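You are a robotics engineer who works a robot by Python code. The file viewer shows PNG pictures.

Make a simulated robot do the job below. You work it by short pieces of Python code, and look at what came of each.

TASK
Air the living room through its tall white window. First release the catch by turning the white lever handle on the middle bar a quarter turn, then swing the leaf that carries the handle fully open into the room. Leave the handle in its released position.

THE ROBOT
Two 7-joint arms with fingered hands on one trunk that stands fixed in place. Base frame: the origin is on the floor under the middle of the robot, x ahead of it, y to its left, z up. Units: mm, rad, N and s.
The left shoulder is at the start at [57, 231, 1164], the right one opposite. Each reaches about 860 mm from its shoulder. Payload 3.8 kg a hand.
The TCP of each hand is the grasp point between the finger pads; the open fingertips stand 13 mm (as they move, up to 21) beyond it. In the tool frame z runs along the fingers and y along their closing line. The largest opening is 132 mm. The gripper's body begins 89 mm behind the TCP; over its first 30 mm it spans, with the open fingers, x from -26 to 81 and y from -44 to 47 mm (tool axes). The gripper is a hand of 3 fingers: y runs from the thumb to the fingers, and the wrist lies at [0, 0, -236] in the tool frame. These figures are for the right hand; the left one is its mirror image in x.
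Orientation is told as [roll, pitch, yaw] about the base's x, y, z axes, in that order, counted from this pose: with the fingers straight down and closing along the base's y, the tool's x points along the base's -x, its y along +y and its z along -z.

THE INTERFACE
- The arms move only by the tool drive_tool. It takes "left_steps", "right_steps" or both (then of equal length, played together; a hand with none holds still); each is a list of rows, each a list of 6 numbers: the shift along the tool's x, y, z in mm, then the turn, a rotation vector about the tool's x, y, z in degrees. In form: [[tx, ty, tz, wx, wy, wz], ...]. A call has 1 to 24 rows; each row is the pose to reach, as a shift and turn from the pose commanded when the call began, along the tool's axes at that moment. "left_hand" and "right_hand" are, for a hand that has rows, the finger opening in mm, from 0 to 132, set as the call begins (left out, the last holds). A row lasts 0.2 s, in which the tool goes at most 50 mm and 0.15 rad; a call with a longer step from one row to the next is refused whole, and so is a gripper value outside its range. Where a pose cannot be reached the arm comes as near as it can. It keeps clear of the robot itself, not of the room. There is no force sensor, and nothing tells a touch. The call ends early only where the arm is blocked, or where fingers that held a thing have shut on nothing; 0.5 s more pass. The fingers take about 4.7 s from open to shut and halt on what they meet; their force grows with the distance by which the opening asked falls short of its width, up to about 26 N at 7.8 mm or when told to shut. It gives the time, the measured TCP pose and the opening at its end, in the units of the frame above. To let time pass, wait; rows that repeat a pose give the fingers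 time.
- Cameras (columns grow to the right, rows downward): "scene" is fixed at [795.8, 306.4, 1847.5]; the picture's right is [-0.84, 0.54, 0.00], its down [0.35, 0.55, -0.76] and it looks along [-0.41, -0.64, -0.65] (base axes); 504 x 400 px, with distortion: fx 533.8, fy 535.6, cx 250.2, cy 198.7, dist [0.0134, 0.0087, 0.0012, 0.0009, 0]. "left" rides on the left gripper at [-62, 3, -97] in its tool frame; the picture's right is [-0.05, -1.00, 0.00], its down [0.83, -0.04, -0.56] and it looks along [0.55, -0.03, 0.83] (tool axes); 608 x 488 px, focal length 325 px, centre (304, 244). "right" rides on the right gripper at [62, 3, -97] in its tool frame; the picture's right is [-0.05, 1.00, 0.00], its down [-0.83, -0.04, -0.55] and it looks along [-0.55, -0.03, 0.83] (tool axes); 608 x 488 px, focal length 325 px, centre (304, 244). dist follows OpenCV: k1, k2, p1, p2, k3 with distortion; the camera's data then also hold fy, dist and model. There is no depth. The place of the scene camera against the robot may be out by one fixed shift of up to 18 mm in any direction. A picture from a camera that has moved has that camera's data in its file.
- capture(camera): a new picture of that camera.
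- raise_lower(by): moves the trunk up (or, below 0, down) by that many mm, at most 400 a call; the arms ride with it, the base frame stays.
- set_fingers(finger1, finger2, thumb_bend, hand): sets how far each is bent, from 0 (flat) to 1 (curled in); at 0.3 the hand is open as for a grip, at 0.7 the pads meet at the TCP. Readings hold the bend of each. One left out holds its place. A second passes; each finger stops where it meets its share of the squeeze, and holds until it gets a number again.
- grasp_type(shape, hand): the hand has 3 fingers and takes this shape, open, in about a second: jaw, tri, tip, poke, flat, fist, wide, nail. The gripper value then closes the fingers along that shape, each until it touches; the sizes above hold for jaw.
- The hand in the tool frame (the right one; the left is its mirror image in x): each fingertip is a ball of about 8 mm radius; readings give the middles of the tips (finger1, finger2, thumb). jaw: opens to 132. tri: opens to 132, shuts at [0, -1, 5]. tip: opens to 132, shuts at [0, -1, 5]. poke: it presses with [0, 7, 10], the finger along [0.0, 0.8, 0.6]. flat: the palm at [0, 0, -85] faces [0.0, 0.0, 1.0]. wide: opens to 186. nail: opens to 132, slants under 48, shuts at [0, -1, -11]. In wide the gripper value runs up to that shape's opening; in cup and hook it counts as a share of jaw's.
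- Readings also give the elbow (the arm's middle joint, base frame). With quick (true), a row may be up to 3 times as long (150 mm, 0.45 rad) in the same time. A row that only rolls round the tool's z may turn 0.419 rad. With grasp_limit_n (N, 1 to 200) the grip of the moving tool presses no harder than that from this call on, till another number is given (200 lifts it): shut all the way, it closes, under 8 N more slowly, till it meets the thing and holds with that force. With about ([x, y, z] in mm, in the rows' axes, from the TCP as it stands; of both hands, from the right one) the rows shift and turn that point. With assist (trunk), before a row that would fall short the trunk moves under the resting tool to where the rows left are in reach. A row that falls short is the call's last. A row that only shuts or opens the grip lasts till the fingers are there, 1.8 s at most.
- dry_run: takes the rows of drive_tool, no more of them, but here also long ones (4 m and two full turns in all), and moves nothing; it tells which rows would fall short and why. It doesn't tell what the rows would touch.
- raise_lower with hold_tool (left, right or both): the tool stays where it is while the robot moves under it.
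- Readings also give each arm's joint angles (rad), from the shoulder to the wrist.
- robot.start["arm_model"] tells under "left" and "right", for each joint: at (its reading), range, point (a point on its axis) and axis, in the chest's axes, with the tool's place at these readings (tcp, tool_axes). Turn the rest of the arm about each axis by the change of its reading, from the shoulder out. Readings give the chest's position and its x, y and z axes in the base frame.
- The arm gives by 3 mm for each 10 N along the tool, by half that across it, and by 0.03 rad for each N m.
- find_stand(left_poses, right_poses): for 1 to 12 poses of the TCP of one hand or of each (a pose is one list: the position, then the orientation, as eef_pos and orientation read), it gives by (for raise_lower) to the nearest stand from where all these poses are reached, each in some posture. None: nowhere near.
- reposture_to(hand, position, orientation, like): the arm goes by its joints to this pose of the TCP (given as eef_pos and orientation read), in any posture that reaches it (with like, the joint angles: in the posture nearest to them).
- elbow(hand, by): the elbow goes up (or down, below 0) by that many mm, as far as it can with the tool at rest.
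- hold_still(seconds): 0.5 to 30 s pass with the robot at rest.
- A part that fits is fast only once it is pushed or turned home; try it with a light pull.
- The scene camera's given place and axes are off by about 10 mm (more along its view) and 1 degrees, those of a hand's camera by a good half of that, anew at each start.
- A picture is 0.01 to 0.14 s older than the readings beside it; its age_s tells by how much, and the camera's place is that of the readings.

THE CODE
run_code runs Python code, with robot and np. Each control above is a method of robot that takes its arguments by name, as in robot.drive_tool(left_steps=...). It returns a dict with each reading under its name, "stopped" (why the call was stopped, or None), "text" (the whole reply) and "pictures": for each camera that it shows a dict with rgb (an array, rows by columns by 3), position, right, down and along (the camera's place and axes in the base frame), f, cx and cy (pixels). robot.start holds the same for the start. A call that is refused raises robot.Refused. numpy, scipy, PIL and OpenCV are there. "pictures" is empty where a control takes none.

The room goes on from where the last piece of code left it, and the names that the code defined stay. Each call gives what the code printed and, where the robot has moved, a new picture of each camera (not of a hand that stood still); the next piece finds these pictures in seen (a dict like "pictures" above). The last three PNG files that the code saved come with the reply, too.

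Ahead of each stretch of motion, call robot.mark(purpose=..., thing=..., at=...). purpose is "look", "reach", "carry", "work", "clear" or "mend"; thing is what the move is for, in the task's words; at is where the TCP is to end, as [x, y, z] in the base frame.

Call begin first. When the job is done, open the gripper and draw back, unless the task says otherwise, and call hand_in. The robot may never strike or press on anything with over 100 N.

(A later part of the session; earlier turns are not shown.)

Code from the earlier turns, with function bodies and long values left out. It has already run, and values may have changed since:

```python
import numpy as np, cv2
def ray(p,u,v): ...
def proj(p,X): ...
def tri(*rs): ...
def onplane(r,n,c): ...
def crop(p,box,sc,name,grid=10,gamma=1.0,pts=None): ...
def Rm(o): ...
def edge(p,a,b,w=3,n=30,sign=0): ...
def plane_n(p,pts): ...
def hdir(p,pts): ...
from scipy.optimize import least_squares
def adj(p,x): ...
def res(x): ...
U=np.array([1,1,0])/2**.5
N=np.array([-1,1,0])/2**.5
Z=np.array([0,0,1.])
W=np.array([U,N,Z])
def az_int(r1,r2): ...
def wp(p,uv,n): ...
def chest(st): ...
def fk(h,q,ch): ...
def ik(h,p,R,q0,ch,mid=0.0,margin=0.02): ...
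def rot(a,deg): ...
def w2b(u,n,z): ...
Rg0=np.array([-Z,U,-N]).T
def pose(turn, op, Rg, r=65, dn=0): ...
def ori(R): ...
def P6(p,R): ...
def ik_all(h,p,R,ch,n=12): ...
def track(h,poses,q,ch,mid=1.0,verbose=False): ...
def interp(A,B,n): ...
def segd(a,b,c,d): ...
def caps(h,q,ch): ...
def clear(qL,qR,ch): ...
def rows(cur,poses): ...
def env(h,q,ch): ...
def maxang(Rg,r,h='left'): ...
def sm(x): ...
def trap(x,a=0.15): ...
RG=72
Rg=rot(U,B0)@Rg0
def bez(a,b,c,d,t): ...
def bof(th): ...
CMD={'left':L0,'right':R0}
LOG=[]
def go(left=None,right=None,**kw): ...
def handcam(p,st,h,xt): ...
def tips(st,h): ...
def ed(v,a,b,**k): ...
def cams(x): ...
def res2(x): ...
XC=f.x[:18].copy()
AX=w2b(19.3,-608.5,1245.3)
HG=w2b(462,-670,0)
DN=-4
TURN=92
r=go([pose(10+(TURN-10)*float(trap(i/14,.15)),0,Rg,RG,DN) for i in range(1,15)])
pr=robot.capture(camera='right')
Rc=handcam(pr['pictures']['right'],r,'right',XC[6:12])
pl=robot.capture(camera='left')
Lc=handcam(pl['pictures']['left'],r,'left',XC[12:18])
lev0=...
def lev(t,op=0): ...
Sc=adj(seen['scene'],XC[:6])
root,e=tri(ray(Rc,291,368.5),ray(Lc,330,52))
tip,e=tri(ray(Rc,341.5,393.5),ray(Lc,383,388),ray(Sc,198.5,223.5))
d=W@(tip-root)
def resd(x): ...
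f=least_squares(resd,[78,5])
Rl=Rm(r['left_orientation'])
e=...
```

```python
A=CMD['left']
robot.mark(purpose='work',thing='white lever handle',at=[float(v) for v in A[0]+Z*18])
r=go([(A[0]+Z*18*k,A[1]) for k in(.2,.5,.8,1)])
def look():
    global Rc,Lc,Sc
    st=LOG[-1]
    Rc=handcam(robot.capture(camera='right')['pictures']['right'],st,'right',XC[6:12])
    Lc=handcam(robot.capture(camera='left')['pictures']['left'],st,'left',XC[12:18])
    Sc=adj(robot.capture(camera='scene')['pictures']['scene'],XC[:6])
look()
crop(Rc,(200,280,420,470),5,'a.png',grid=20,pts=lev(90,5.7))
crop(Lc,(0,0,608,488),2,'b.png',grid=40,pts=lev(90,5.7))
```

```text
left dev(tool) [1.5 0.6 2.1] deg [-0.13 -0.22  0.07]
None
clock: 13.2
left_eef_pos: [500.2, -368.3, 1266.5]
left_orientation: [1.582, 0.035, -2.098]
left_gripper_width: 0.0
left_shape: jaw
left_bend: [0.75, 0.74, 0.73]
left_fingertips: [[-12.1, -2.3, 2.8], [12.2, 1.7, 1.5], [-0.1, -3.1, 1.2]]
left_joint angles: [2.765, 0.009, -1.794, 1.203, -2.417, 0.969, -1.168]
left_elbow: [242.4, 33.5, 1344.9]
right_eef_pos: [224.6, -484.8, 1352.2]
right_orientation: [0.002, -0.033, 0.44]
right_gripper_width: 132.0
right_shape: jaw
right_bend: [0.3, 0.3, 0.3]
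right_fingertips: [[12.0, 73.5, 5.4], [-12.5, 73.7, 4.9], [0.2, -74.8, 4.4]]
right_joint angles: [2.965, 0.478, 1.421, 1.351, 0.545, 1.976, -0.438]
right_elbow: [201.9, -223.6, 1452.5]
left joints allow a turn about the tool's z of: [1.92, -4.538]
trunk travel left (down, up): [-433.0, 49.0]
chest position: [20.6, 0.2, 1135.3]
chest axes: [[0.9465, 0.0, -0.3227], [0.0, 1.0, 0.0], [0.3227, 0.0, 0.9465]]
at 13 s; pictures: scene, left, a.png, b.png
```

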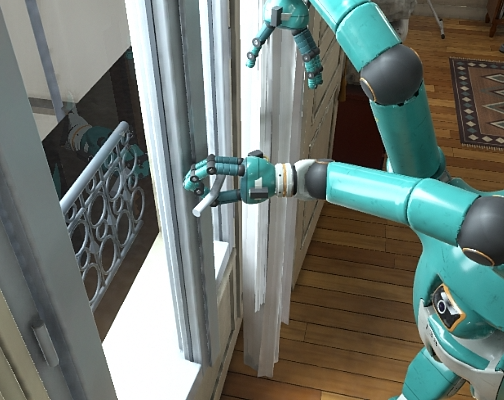

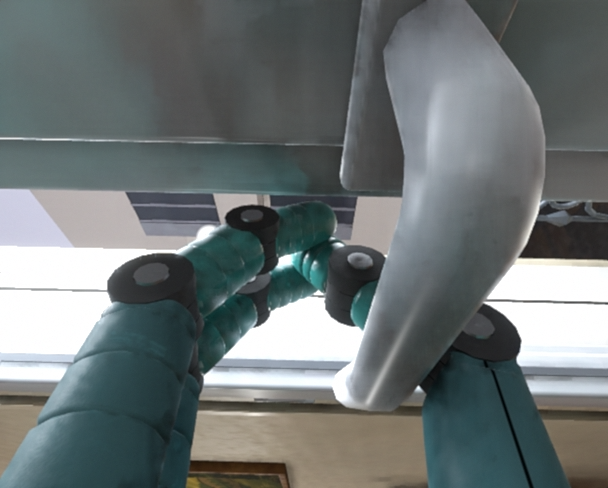

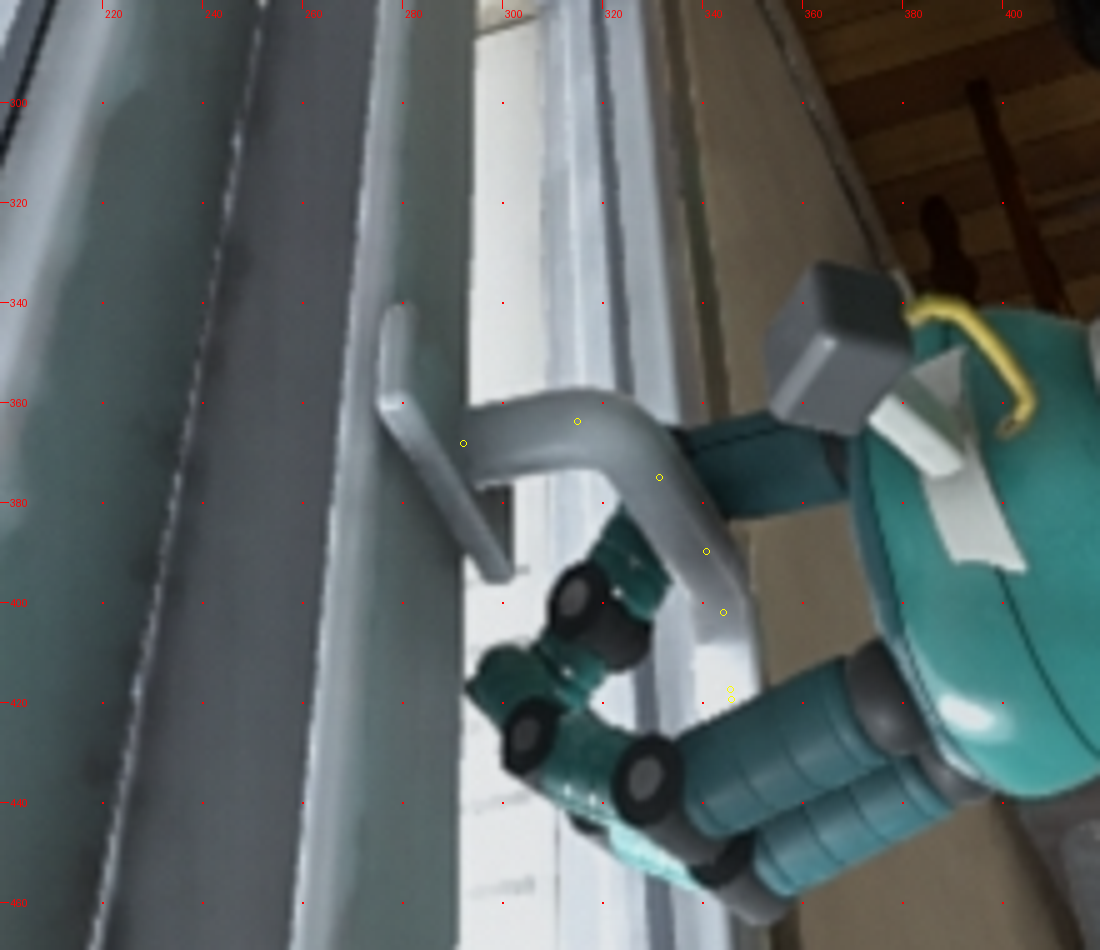

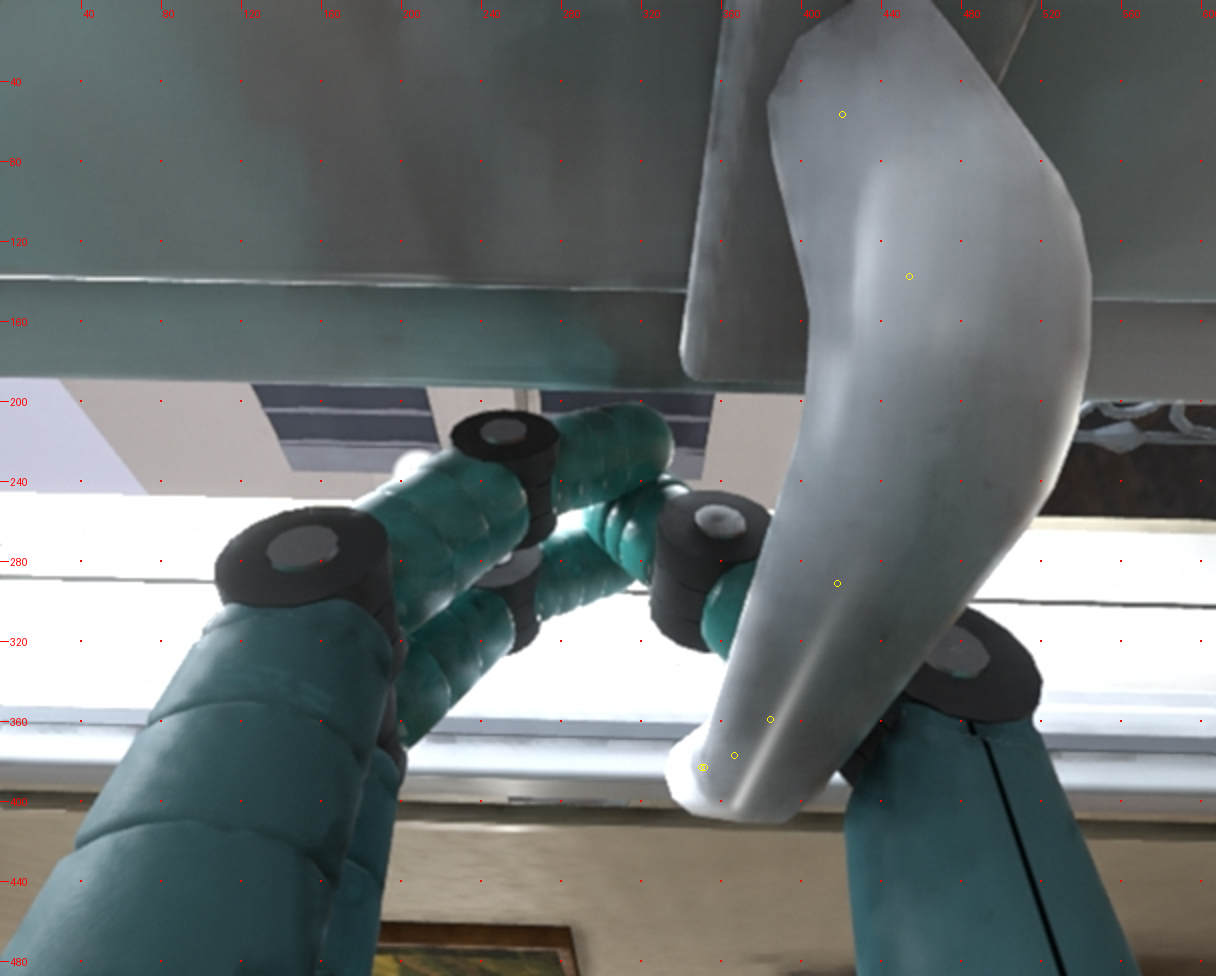

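```python
st4=r
def plate_angle(c,a_,b_,op):
    e,sd=edge(c,a_,b_);dd=np.cross(plane_n(c,e),rot(Z,-op)@N);dd/=np.linalg.norm(dd);dd*=np.sign(dd@rot(Z,-op)@U);return round(sd,2),round(90+np.degrees(np.arcsin(dd[2])),2)
print(plate_angle(Lc,(359.5,5),(339.5,168),5.7),plate_angle(Lc,(516,2),(501,36),5.7))
ch=chest(r);qL=np.array(r['left_joint angles']);qR=np.array(r['right_joint angles'])
# hook pose: the point V of the tool (seat of the lever behind the finger tips) lies on the lever at radius rr
def hook(op,b,rr=60,V=(0,0,-16),dz=0,roll=0):
    R=rot(N,-90-roll)@rot(U,b)@Rg0;O=rot(Z,-op)
    p=AX+U*rr+N*1+Z*dz-R@np.array(V,float)
    return HG+O@(p-HG),O@R
def bof(th): return 20+(40-20)*float(sm((th-35)/50))
def Vof(b): return (0,0,-15-12*np.tan(np.radians(b)))
ths=np.arange(6,100,4.)
ps=[hook(t,bof(t),56,Vof(bof(t)),2) for t in ths]
oo=track('left',ps,qL,ch)
for t,(q,e,er),p in zip(ths,oo,ps): print(t,round(bof(t)),p[0].round(),q.round(2),round(e,1),fk('left',q,ch)[2][3].round(),clear(q,qR,ch))
print(env('right',qR,ch),clear(qL,qR,ch))
print(robot.dry_run(left_steps=rows(CMD['left'],ps))['text'])
```

```text
(np.float64(0.12), np.float64(90.23)) (np.float64(0.1), np.float64(90.12))
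6.0 20 [ 477. -352. 1247.] [ 2.68  0.08 -1.67  1.38 -2.53  1.11 -1.15] 0.0 [ 267.   55. 1336.] (39, 1, 0)
10.0 20 [ 464. -329. 1247.] [ 2.61  0.2  -1.6   1.56 -2.63  1.15 -1.16] 0.0 [ 292.   91. 1338.] (42, 1, 0)
14.0 20 [ 452. -305. 1247.] [ 2.54  0.31 -1.55  1.73 -2.71  1.16 -1.19] 0.0 [ 313.  127. 1334.] (52, 1, 0)
18.0 20 [ 442. -280. 1247.] [ 2.47  0.41 -1.49  1.87 -2.78  1.15 -1.23] 0.0 [ 331.  163. 1324.] (71, 1, 0)
22.0 20 [ 433. -255. 1247.] [ 2.37  0.51 -1.42  1.99 -2.82  1.12 -1.3 ] 0.0 [ 348.  201. 1308.] (97, 1, 0)
26.0 20 [ 427. -229. 1247.] [ 2.18  0.58 -1.25  2.09 -2.84  1.09 -1.49] 0.0 [ 371.  239. 1258.] (107, 5, 0)
30.0 20 [ 422. -203. 1247.] [ 2.07  0.67 -1.16  2.17 -2.82  1.01 -1.59] 0.0 [ 376.  276. 1233.] (115, 5, 0)
34.0 20 [ 419. -176. 1247.] [ 1.94  0.75 -1.05  2.23 -2.76  0.91 -1.72] 0.0 [ 376.  312. 1203.] (131, 5, 0)
38.0 20 [ 418. -149. 1247.] [ 1.83  0.83 -0.95  2.27 -2.66  0.8  -1.86] 0.0 [ 369.  346. 1179.] (152, 5, 0)
42.0 21 [ 419. -123. 1247.] [ 1.74  0.92 -0.87  2.29 -2.54  0.68 -1.99] 0.0 [ 356.  378. 1164.] (175, 5, 0)
46.0 22 [ 422.  -96. 1247.] [ 1.69  1.03 -0.84  2.29 -2.41  0.54 -2.1 ] 0.0 [ 338.  410. 1162.] (196, 3, 0)
50.0 24 [ 427.  -70. 1247.] [ 1.68  1.15 -0.86  2.28 -2.27  0.38 -2.19] 0.0 [ 315.  441. 1174.] (212, 3, 0)
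54.0 26 [ 435.  -45. 1247.] [ 1.77  1.3  -1.02  2.26 -2.14  0.17 -2.27] 0.0 [ 285.  466. 1206.] (231, 3, 0)
58.0 29 [ 444.  -20. 1247.] [ 1.38  1.13 -0.51  2.2  -1.56  0.46 -2.98] 0.5 [ 298.  460. 1111.] (251, 3, 0)
62.0 31 [ 454.    4. 1247.] [ 1.29  1.08 -0.37  2.21 -1.57  0.57 -2.98] 11.5 [ 294.  459. 1086.] (264, 3, 0)
66.0 34 [ 467.   27. 1247.] [ 1.23  1.02 -0.24  2.2  -1.57  0.69 -2.98] 22.8 [ 294.  453. 1064.] (277, 3, 0)
70.0 36 [ 481.   50. 1247.] [ 1.19  0.92 -0.11  2.18 -1.57  0.85 -2.98] 34.7 [ 300.  437. 1040.] (291, 3, 0)
74.0 38 [ 496.   71. 1247.] [ 1.19  0.78  0.04  2.14 -1.57  1.07 -2.98] 47.7 [ 312.  407. 1016.] (306, 3, 0)
78.0 39 [ 513.   91. 1247.] [ 1.23  0.61  0.22  2.08 -1.57  1.34 -2.98] 62.6 [ 330.  361. 1001.] (323, 3, 0)
82.0 40 [ 530.  111. 1247.] [ 1.32  0.43  0.43  1.99 -1.57  1.65 -2.98] 80.8 [ 350.  305. 1003.] (341, 3, 0)
86.0 40 [ 549.  129. 1247.] [ 1.46  0.27  0.69  1.88 -1.57  1.98 -2.98] 103.9 [ 367.  249. 1026.] (353, 0, 0)
90.0 40 [ 569.  146. 1247.] [ 1.47  0.29  0.71  1.8  -1.52  1.99 -2.98] 118.1 [ 369.  256. 1030.] (353, 0, 0)
94.0 40 [ 590.  161. 1247.] [ 1.48  0.31  0.73  1.71 -1.48  1.99 -2.98] 132.9 [ 370.  262. 1034.] (353, 0, 0)
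98.0 40 [ 612.  175. 1247.] [ 1.49  0.33  0.75  1.63 -1.44  1.99 -2.98] 148.1 [ 371.  266. 1038.] (353, 0, 0)
(71, 61, 69) (40, 1, 0)
left hand would fall short: row 24 (row 24: joint 6 at its end (1 is at the shoulder); short by 7.0 mm and 0.017 rad; the last pose is in reach with the trunk moved by -50.0 mm; with assist the robot looks for a place from which the rows are in reach)
left fingertips at the last pose, as now bent (base frame): [[600.0, 175.0, 1246.0], [624.0, 171.0, 1249.0], [612.0, 174.0, 1245.0]]
at 13 s; pictures: scene
```

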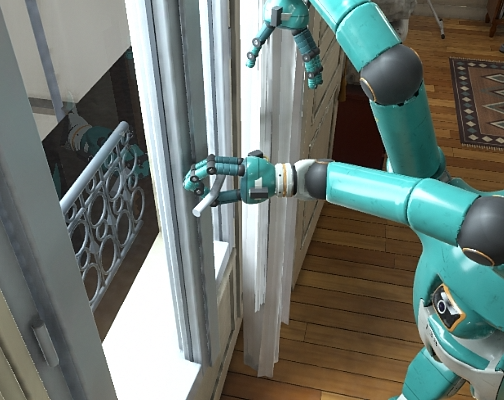

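```python
def bof(th): return 17+(42-17)*float(sm((th-55)/37))
ps=[]
for i in range(1,25):
    th=1.9+(72-1.9)*float(trap(i/24,.28));k=float(sm(i/4.5))
    b=bof(th);ps.append(hook(th,b,66-7*k,Vof(b),20.5-16.5*k,2*(1-k)))
    if i<8:print(round(th,1),(W@ps[-1][0]).round(1))
d=robot.dry_run(left_steps=rows(CMD['left'],ps));print(d['text'])
if 'every row is in reach' in d['text']:
    robot.mark(purpose='work',thing='window leaf that carries the handle',at=[float(v) for v in hook(90,bof(90),58,Vof(bof(90)),4)[0]])
    r=go(ps);look()
    crop(Rc,(0,0,608,488),2,'a.png',grid=40,pts=lev(90,72))
    crop(Lc,(0,0,608,488),2,'b.png',grid=40,pts=lev(90,72))
```

```text
2.2 [  91.9 -611.1 1263.9]
3.1 [  90.8 -605.1 1259. ]
4.6 [  90.4 -595.2 1253.6]
6.7 [  91.8 -581.4 1249.9]
9.4 [  96.2 -563.9 1249.3]
12.8 [ 103.  -542.9 1249.3]
16.7 [ 112.5 -518.7 1249.3]
every row is in reach
left fingertips at the last pose, as now bent (base frame): [[476.0, 59.0, 1248.0], [500.0, 60.0, 1251.0], [488.0, 60.0, 1247.0]]
left dev(tool) [ 0.9 -1.4  1.1] deg [-0.35 -0.2  -0.34]
None
clock: 18.4
left_eef_pos: [488.2, 60.3, 1247.9]
left_orientation: [1.577, -0.006, -3.128]
left_gripper_width: 0.0
left_shape: jaw
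left_bend: [0.74, 0.74, 0.72]
left_fingertips: [[-12.1, -2.3, 2.8], [11.4, -0.5, 2.0], [0.1, -5.8, 1.4]]
left_joint angles: [2.19, 1.442, -1.735, 1.787, -2.677, -0.829, -1.717]
left_elbow: [247.3, 474.7, 1272.3]
right_eef_pos: [224.4, -484.8, 1351.9]
right_orientation: [0.002, -0.033, 0.44]
right_gripper_width: 132.0
right_shape: jaw
right_bend: [0.3, 0.3, 0.3]
right_fingertips: [[12.0, 73.5, 5.4], [-12.5, 73.7, 4.9], [0.2, -74.8, 4.4]]
right_joint angles: [2.957, 0.48, 1.41, 1.351, 0.552, 1.981, -0.449]
right_elbow: [207.2, -222.9, 1452.7]
left joints allow a turn about the tool's z of: [1.396, -5.061]
trunk travel left (down, up): [-433.0, 49.0]
chest position: [20.4, 0.2, 1135.1]
chest axes: [[0.9464, 0.0, -0.3229], [0.0, 1.0, 0.0], [0.3229, 0.0, 0.9464]]
at 18 s; pictures: scene, left, a.png, b.png
```

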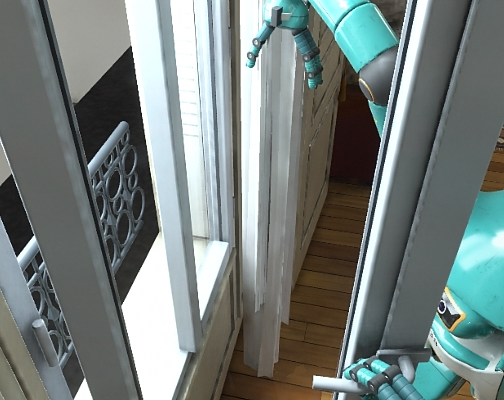

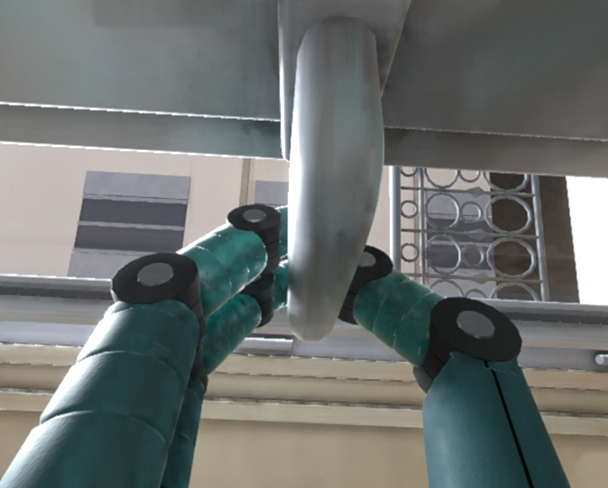

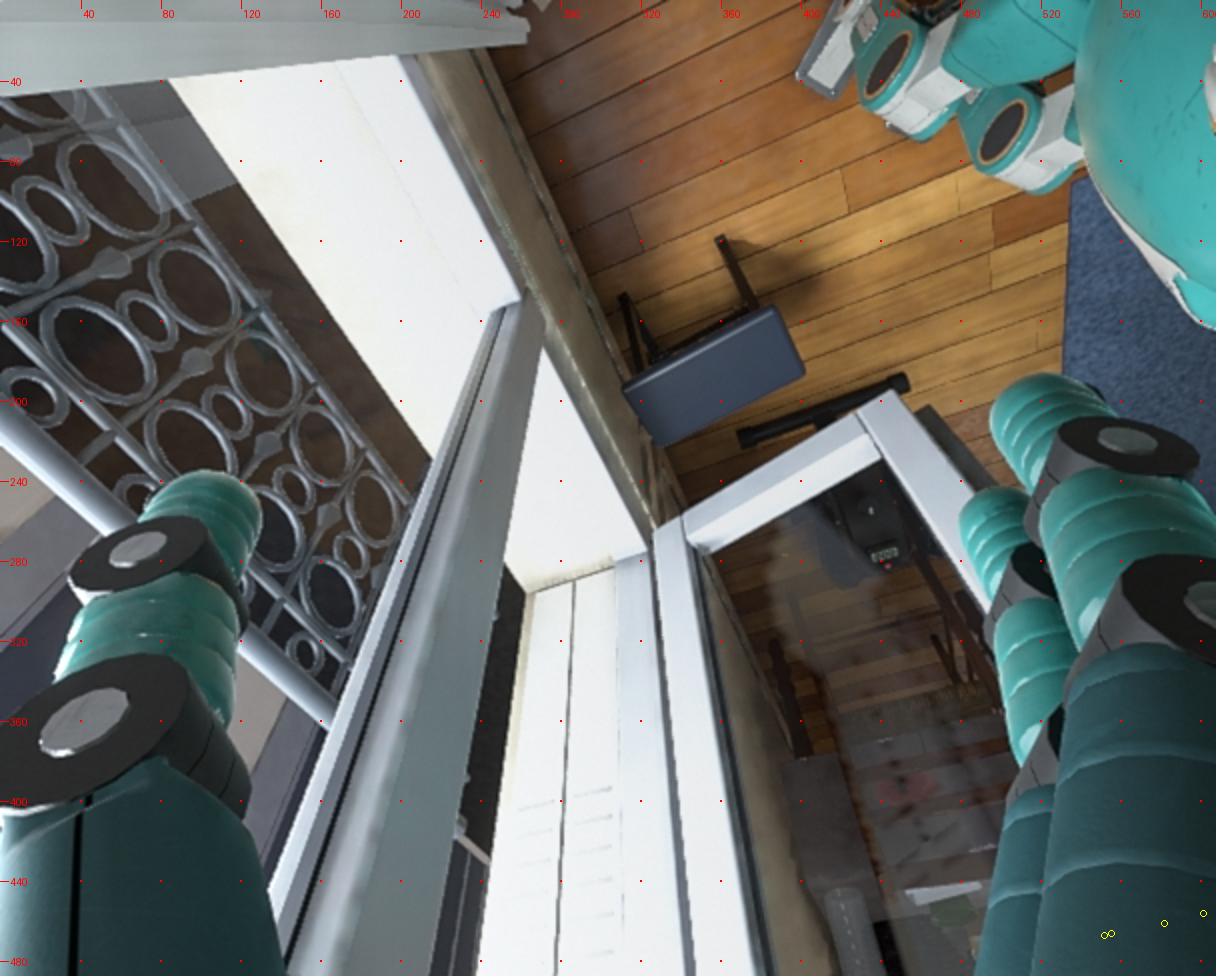

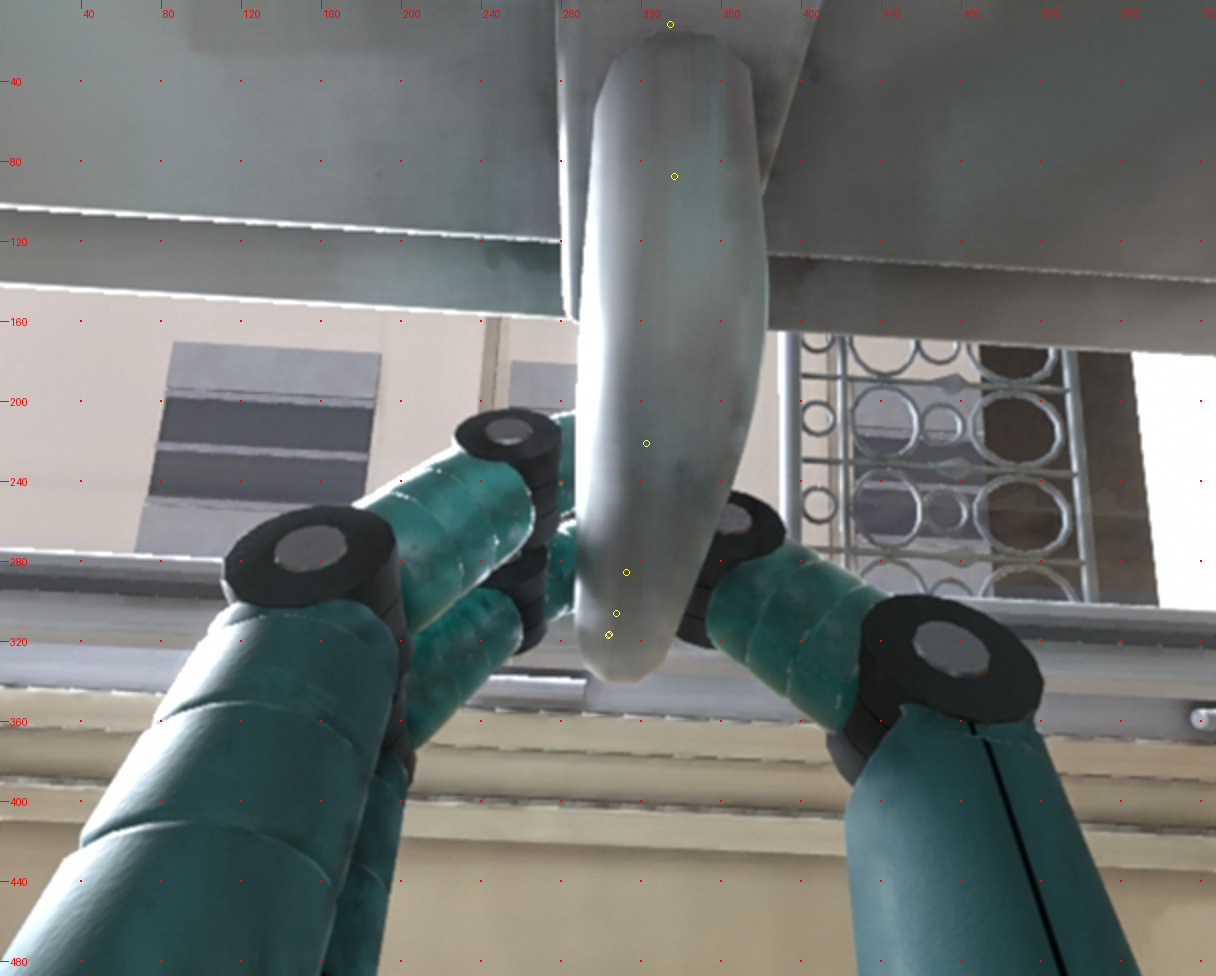

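```python
st5=r
e,sd=edge(Rc,(345,256.5),(443,196.5),w=2);print('leaf',sd,225-hdir(Rc,e))
e,sd=edge(Rc,(358,274),(438,229),w=2);print('leaf',sd,225-hdir(Rc,e))
print(plate_angle(Lc,(277,5),(280.5,145),72),plate_angle(Lc,(409.5,3),(383,88),72))
crop(Sc,(290,320,470,400),6,'a.png',grid=10,pts=lev(90,72))
crop(Rc,(310,170,520,330),5,'b.png',grid=20)
def bof(th): return 17+(42-17)*float(sm((th-55)/37))+max(0,th-88)*0.8
ths=np.arange(74,106,2.)
ps=[hook(t,bof(t),57,Vof(bof(t)),4) for t in ths]
print(ths,[round(bof(t)) for t in ths]);print(robot.dry_run(left_steps=rows(CMD['left'],ps))['text'])
```

```text
leaf 0.09144237994452695 74.80292113495594
leaf 0.0676761134898095 75.12218418611639
(np.float64(0.18), np.float64(89.95)) (np.float64(0.06), np.float64(90.69))
[ 74.  76.  78.  80.  82.  84.  86.  88.  90.  92.  94.  96.  98. 100.
 102. 104.] [30, 32, 34, 36, 38, 39, 40, 41, 43, 45, 47, 48, 50, 52, 53, 55]
left hand would fall short: row 15, 16 (row 15: the arm is stretched; short by 4.0 mm and 0.0 rad; no clear posture reaches the last pose from here; it does with the tool turned by [0.367, -0.035, 0.367] rad about the base axes; with assist the robot looks for a place from which the rows are in reach)
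left fingertips at the last pose, as now bent (base frame): [[641.0, 182.0, 1247.0], [665.0, 181.0, 1249.0], [653.0, 181.0, 1244.0]]
at 18 s; pictures: scene, a.png, b.png
```

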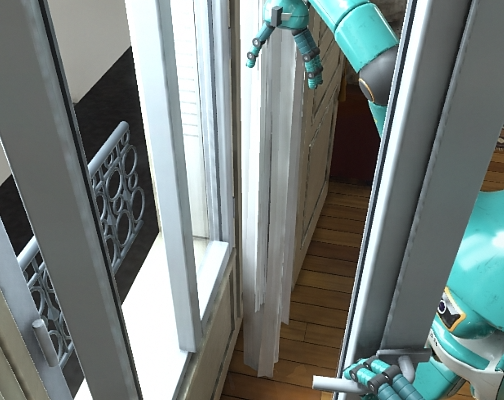

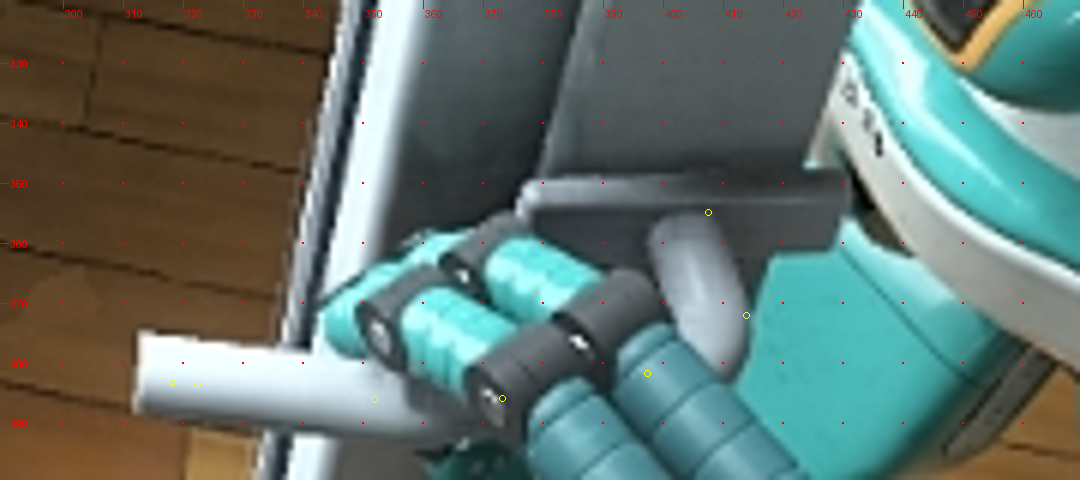

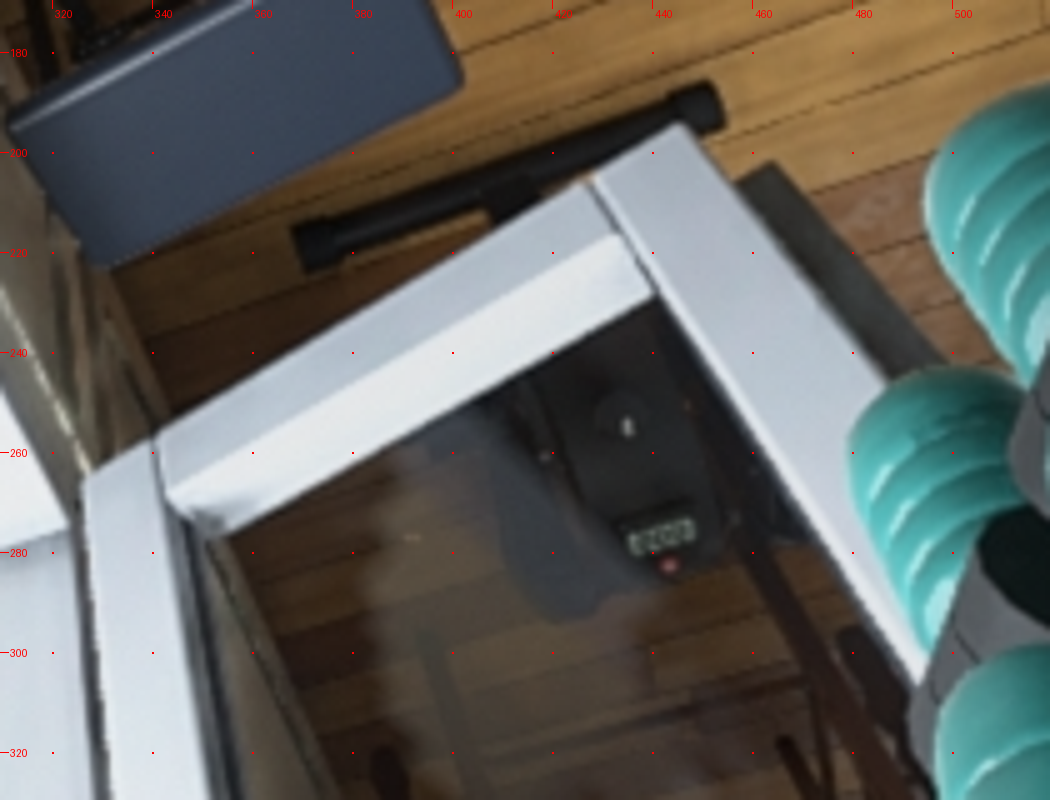

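```python
root,e=tri(ray(Sc,403,359.5),ray(Lc,337,36));print((W@root).round(1),e)
tip,e=tri(ray(Sc,314,382),ray(Lc,310,320));print((W@tip).round(1),e)
O=rot(Z,-74.95)[:2,:2]
for a_,b_ in((lev0[0],root),(lev0[-1],tip)):
    h=np.linalg.solve(np.eye(2)-O,b_[:2]-O@a_[:2]);print(h,W[:2,:2]@h)
print('hinge knuckle in scene now vs start');crop(Sc,(0,280,140,400),6,'a.png',grid=20)
```

```text
[ 353.  -245.3 1243.3] [np.float64(2.0854105478290155), np.float64(2.0854105478291083)]
[ 413.  -353.3 1242.8] [np.float64(1.6300431263598292), np.float64(1.6300431263597501)]
[ 784.9997 -152.6535] [ 447.1363 -663.0209]
[ 799.0616 -250.1583] [ 388.1333 -741.9105]
hinge knuckle in scene now vs start
at 18 s; pictures: a.png
```

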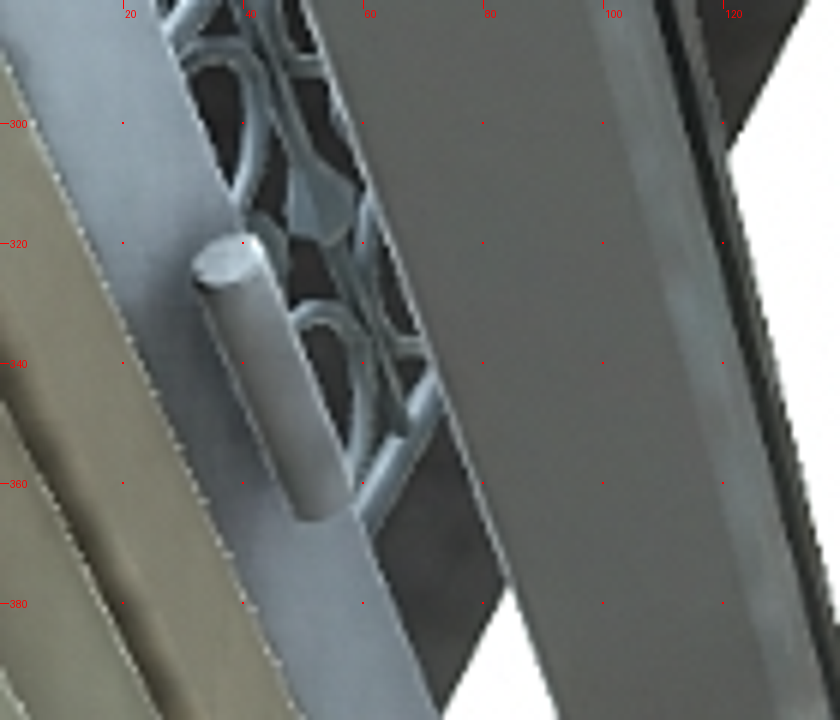

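```python
t0=AX+rot(N,-90)@(lev0[-1]-AX);h=np.linalg.solve(np.eye(2)-O,tip[:2]-O@t0[:2]);print(W[:2,:2]@h)
HG=w2b(447,-663,0)
b0=17+(42-17)*float(sm((72-55)/37))+3
A=CMD['left'];H0=hook(75,b0,57,Vof(b0),4);off=rot(Z,75)@(A[0]-H0[0]);print(b0,'offset leaf frame',(W@off).round(1))
def bof(th): return b0+(th-75)*0.3 if th<=91 else b0+4.8+(th-91)*1.2
ps=[]
for i in range(1,10):
    k=float(trap(i/9,.4));th=75+(91.2-75)*k;p,R=hook(th,bof(th),57,Vof(bof(th)),4);ps.append((p+rot(Z,-th)@off*(1-k),R))
ext=[hook(t,bof(t),57,Vof(bof(t)),4) for t in np.arange(93,110,2.)]
d=robot.dry_run(left_steps=rows(A,ps+ext));print(d['text'])
d=robot.dry_run(left_steps=rows(A,ps))
if 'every row is in reach' in d['text'] and np.linalg.norm(off)<8:
    r=go(ps);look()
    crop(Rc,(310,170,520,330),5,'a.png',grid=20)
    crop(Lc,(0,0,608,488),2,'b.png',grid=40,pts=lev(90,91.2))
```

```text
[ 448.8833 -662.668 ]
30.983061220460783 offset leaf frame [-5.5  0.2  0. ]
left hand would fall short: row 15, 16, 17, 18 (row 15: the arm is stretched; short by 6.0 mm and 0.0 rad; no clear posture reaches the last pose from here; it does with the tool turned by [0.0, 0.0, 0.524] rad about the base axes; with assist the robot looks for a place from which the rows are in reach)
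left fingertips at the last pose, as now bent (base frame): [[657.0, 170.0, 1247.0], [680.0, 168.0, 1249.0], [668.0, 169.0, 1244.0]]
left dev(tool) [-10.6  -1.4  11.5] deg [-0.24 -1.09 -0.35]
None
clock: 20.4
left_eef_pos: [551.7, 120.4, 1247.9]
left_orientation: [1.575, -0.006, 2.945]
left_gripper_width: 0.0
left_shape: jaw
left_bend: [0.75, 0.73, 0.71]
left_fingertips: [[-11.7, -2.5, 3.4], [12.2, 1.3, 3.0], [0.0, -4.9, 2.9]]
left_joint angles: [2.149, 1.164, -1.876, 1.108, -2.653, -1.473, -1.663]
left_elbow: [307.7, 414.8, 1258.9]
right_eef_pos: [219.7, -486.3, 1351.9]
right_orientation: [0.0, -0.037, 0.436]
right_gripper_width: 132.0
right_shape: jaw
right_bend: [0.3, 0.3, 0.3]
right_fingertips: [[12.0, 73.5, 5.4], [-12.5, 73.7, 4.9], [0.2, -74.8, 4.4]]
right_joint angles: [2.951, 0.478, 1.414, 1.356, 0.553, 1.977, -0.447]
right_elbow: [208.6, -222.5, 1450.9]
left joints allow a turn about the tool's z of: [1.396, -4.712]
trunk travel left (down, up): [-433.0, 49.0]
chest position: [16.6, -1.4, 1137.3]
chest axes: [[0.9484, 0.0004, -0.3171], [0.0, 1.0, 0.0014], [0.3171, -0.0013, 0.9484]]
at 20 s; pictures: scene, right, left, a.png, b.png
```

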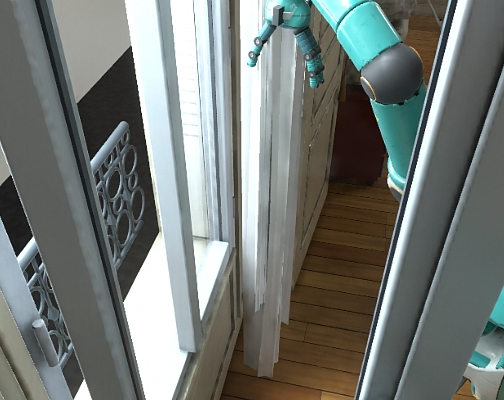

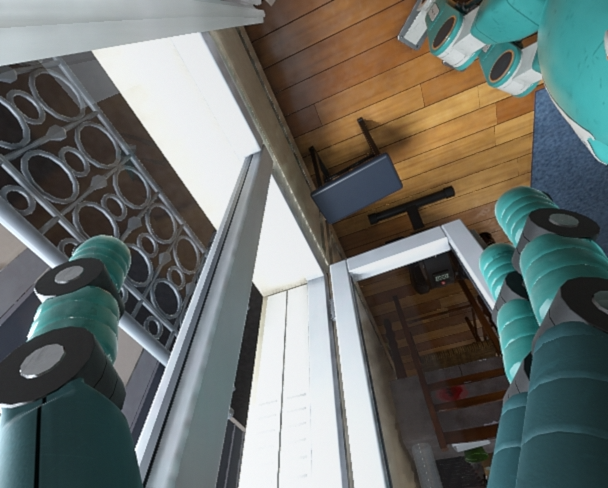

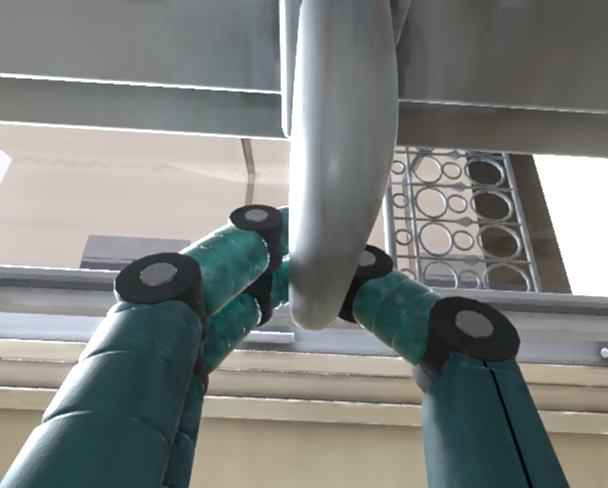

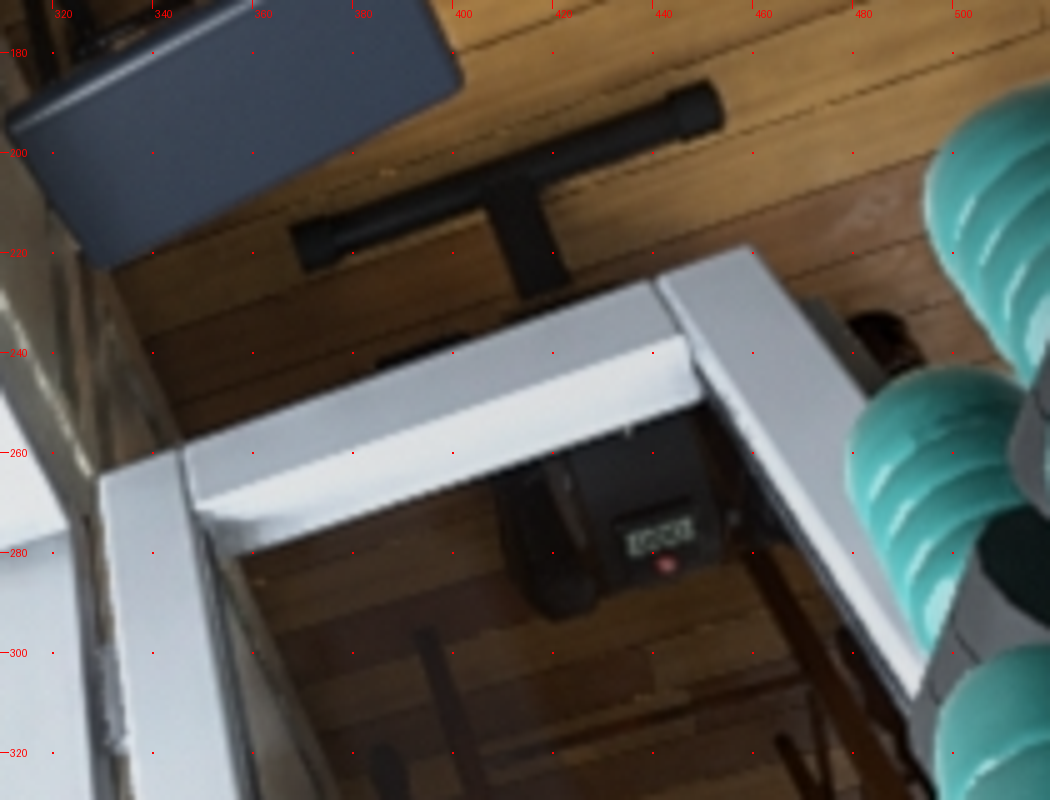

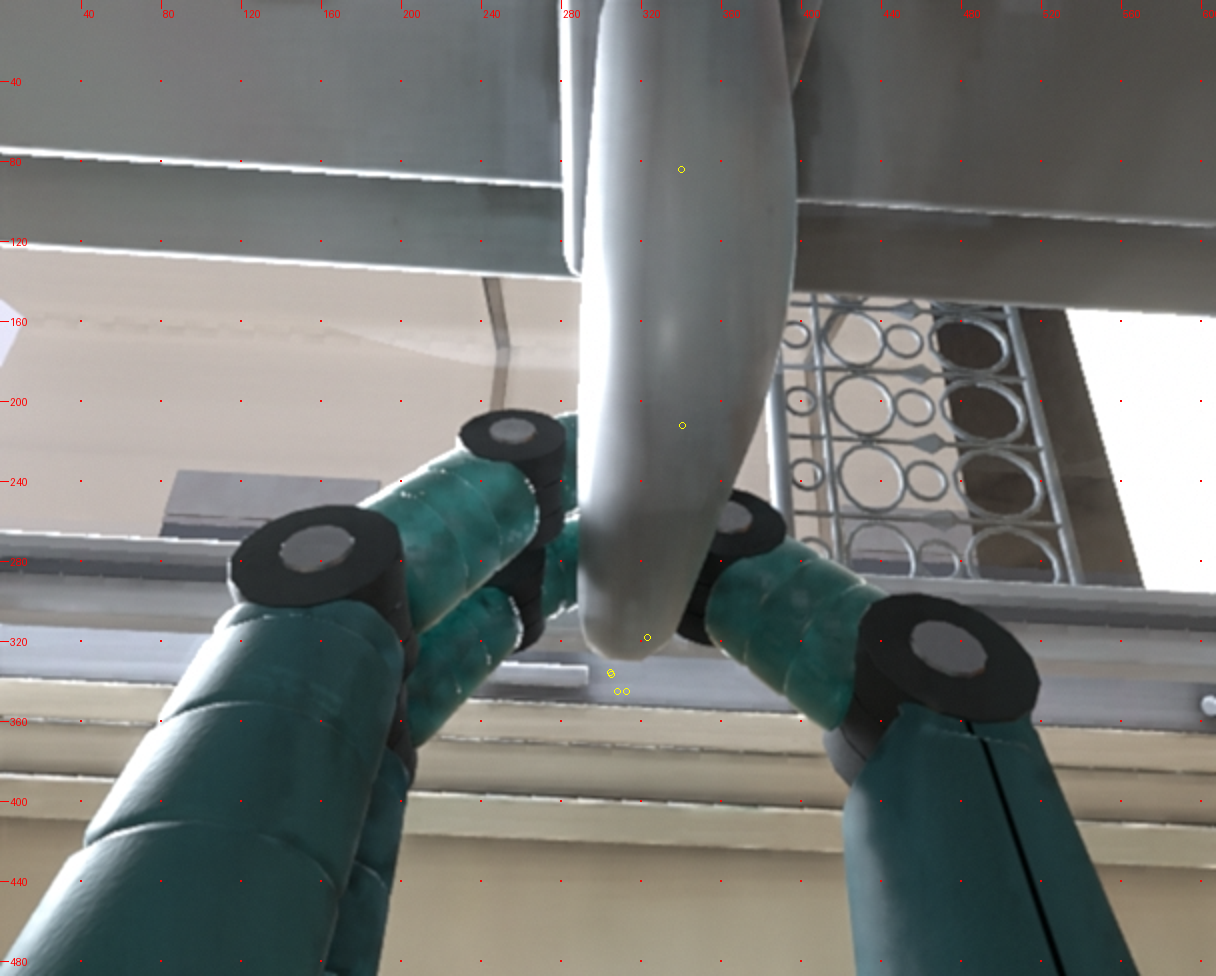

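```python
st6=r;Rc6,Lc6,Sc6=Rc,Lc,Sc
def leafang():
    o=[]
    for a_,b_ in(((349,257),(456,219.5)),((361,279.5),(447,250))):
        e,sd=edge(Rc,a_,b_,w=2.5);o.append(round(225-hdir(Rc,e),2))
    return o
print(leafang())
for a_,b_ in(((274,180),(321,270)),((200,34),(256,147))):
    e,sd=edge(Rc,a_,b_,w=3);print('frame dir',sd,hdir(Rc,e))
print(plate_angle(Lc,(280,3),(281.5,120),88.7))
# angle from free stile in the scene camera
e,sd=edge(Sc,(503,150),(425,395),w=3);print(sd)
Rl=Rm(r['left_orientation']);pl=np.array(r['left_eef_pos'])
for op in(88,88.5,89,90): print(op,[(Rl.T@(p-pl)).round(0) for p in lev(90,op)[::2]],proj(Lc,lev(90,op)[-1]).round(), proj(Lc,HG+rot(Z,-op)@(w2b(47.9,-655,1245)-HG)).round())
ch=chest(r);q=np.array(r['left_joint angles'])
a_=HG+rot(Z,-88.7)@(w2b(-9,-655,0)-HG);b_=HG+rot(Z,-88.7)@(w2b(19,-725,0)-HG)
print('free edge',a_.round(),b_.round(),[round(segd(x[:2],y[:2],a_[:2],b_[:2])-rr) for x,y,rr in caps('left',q,ch)])
crop(Rc,(300,160,608,488),4,'a.png',grid=40,gamma=0.7)
```

```text
[np.float64(88.29), np.float64(88.36)]
frame dir 0.049027875828248114 45.022230602977565
frame dir 0.05762015471087769 45.19416957232603
(np.float64(0.13), np.float64(90.33))
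1.9477670533504128
88 [array([-72.,  -3., -18.]), array([-33.,  -3., -35.]), array([16., -2., -5.]), array([46., -2., 22.])] [306. 300.] [327.  85.]
88.5 [array([-70.,  -3., -21.]), array([-31.,  -3., -38.]), array([18., -2., -8.]), array([48., -2., 20.])] [306. 305.] [327.  94.]
89 [array([-68.,  -3., -24.]), array([-28.,  -3., -40.]), array([ 20.,  -2., -10.]), array([49., -2., 18.])] [306. 311.] [327. 103.]
90 [array([-64.,  -3., -30.]), array([-24.,  -3., -46.]), array([ 24.,  -2., -14.]), array([53., -2., 14.])] [305. 322.] [326. 122.]
free edge [461. 168.   0.] [433.  98.   0.] [231, 153, 78, 74, 84, 58]
at 20 s; pictures: a.png
```

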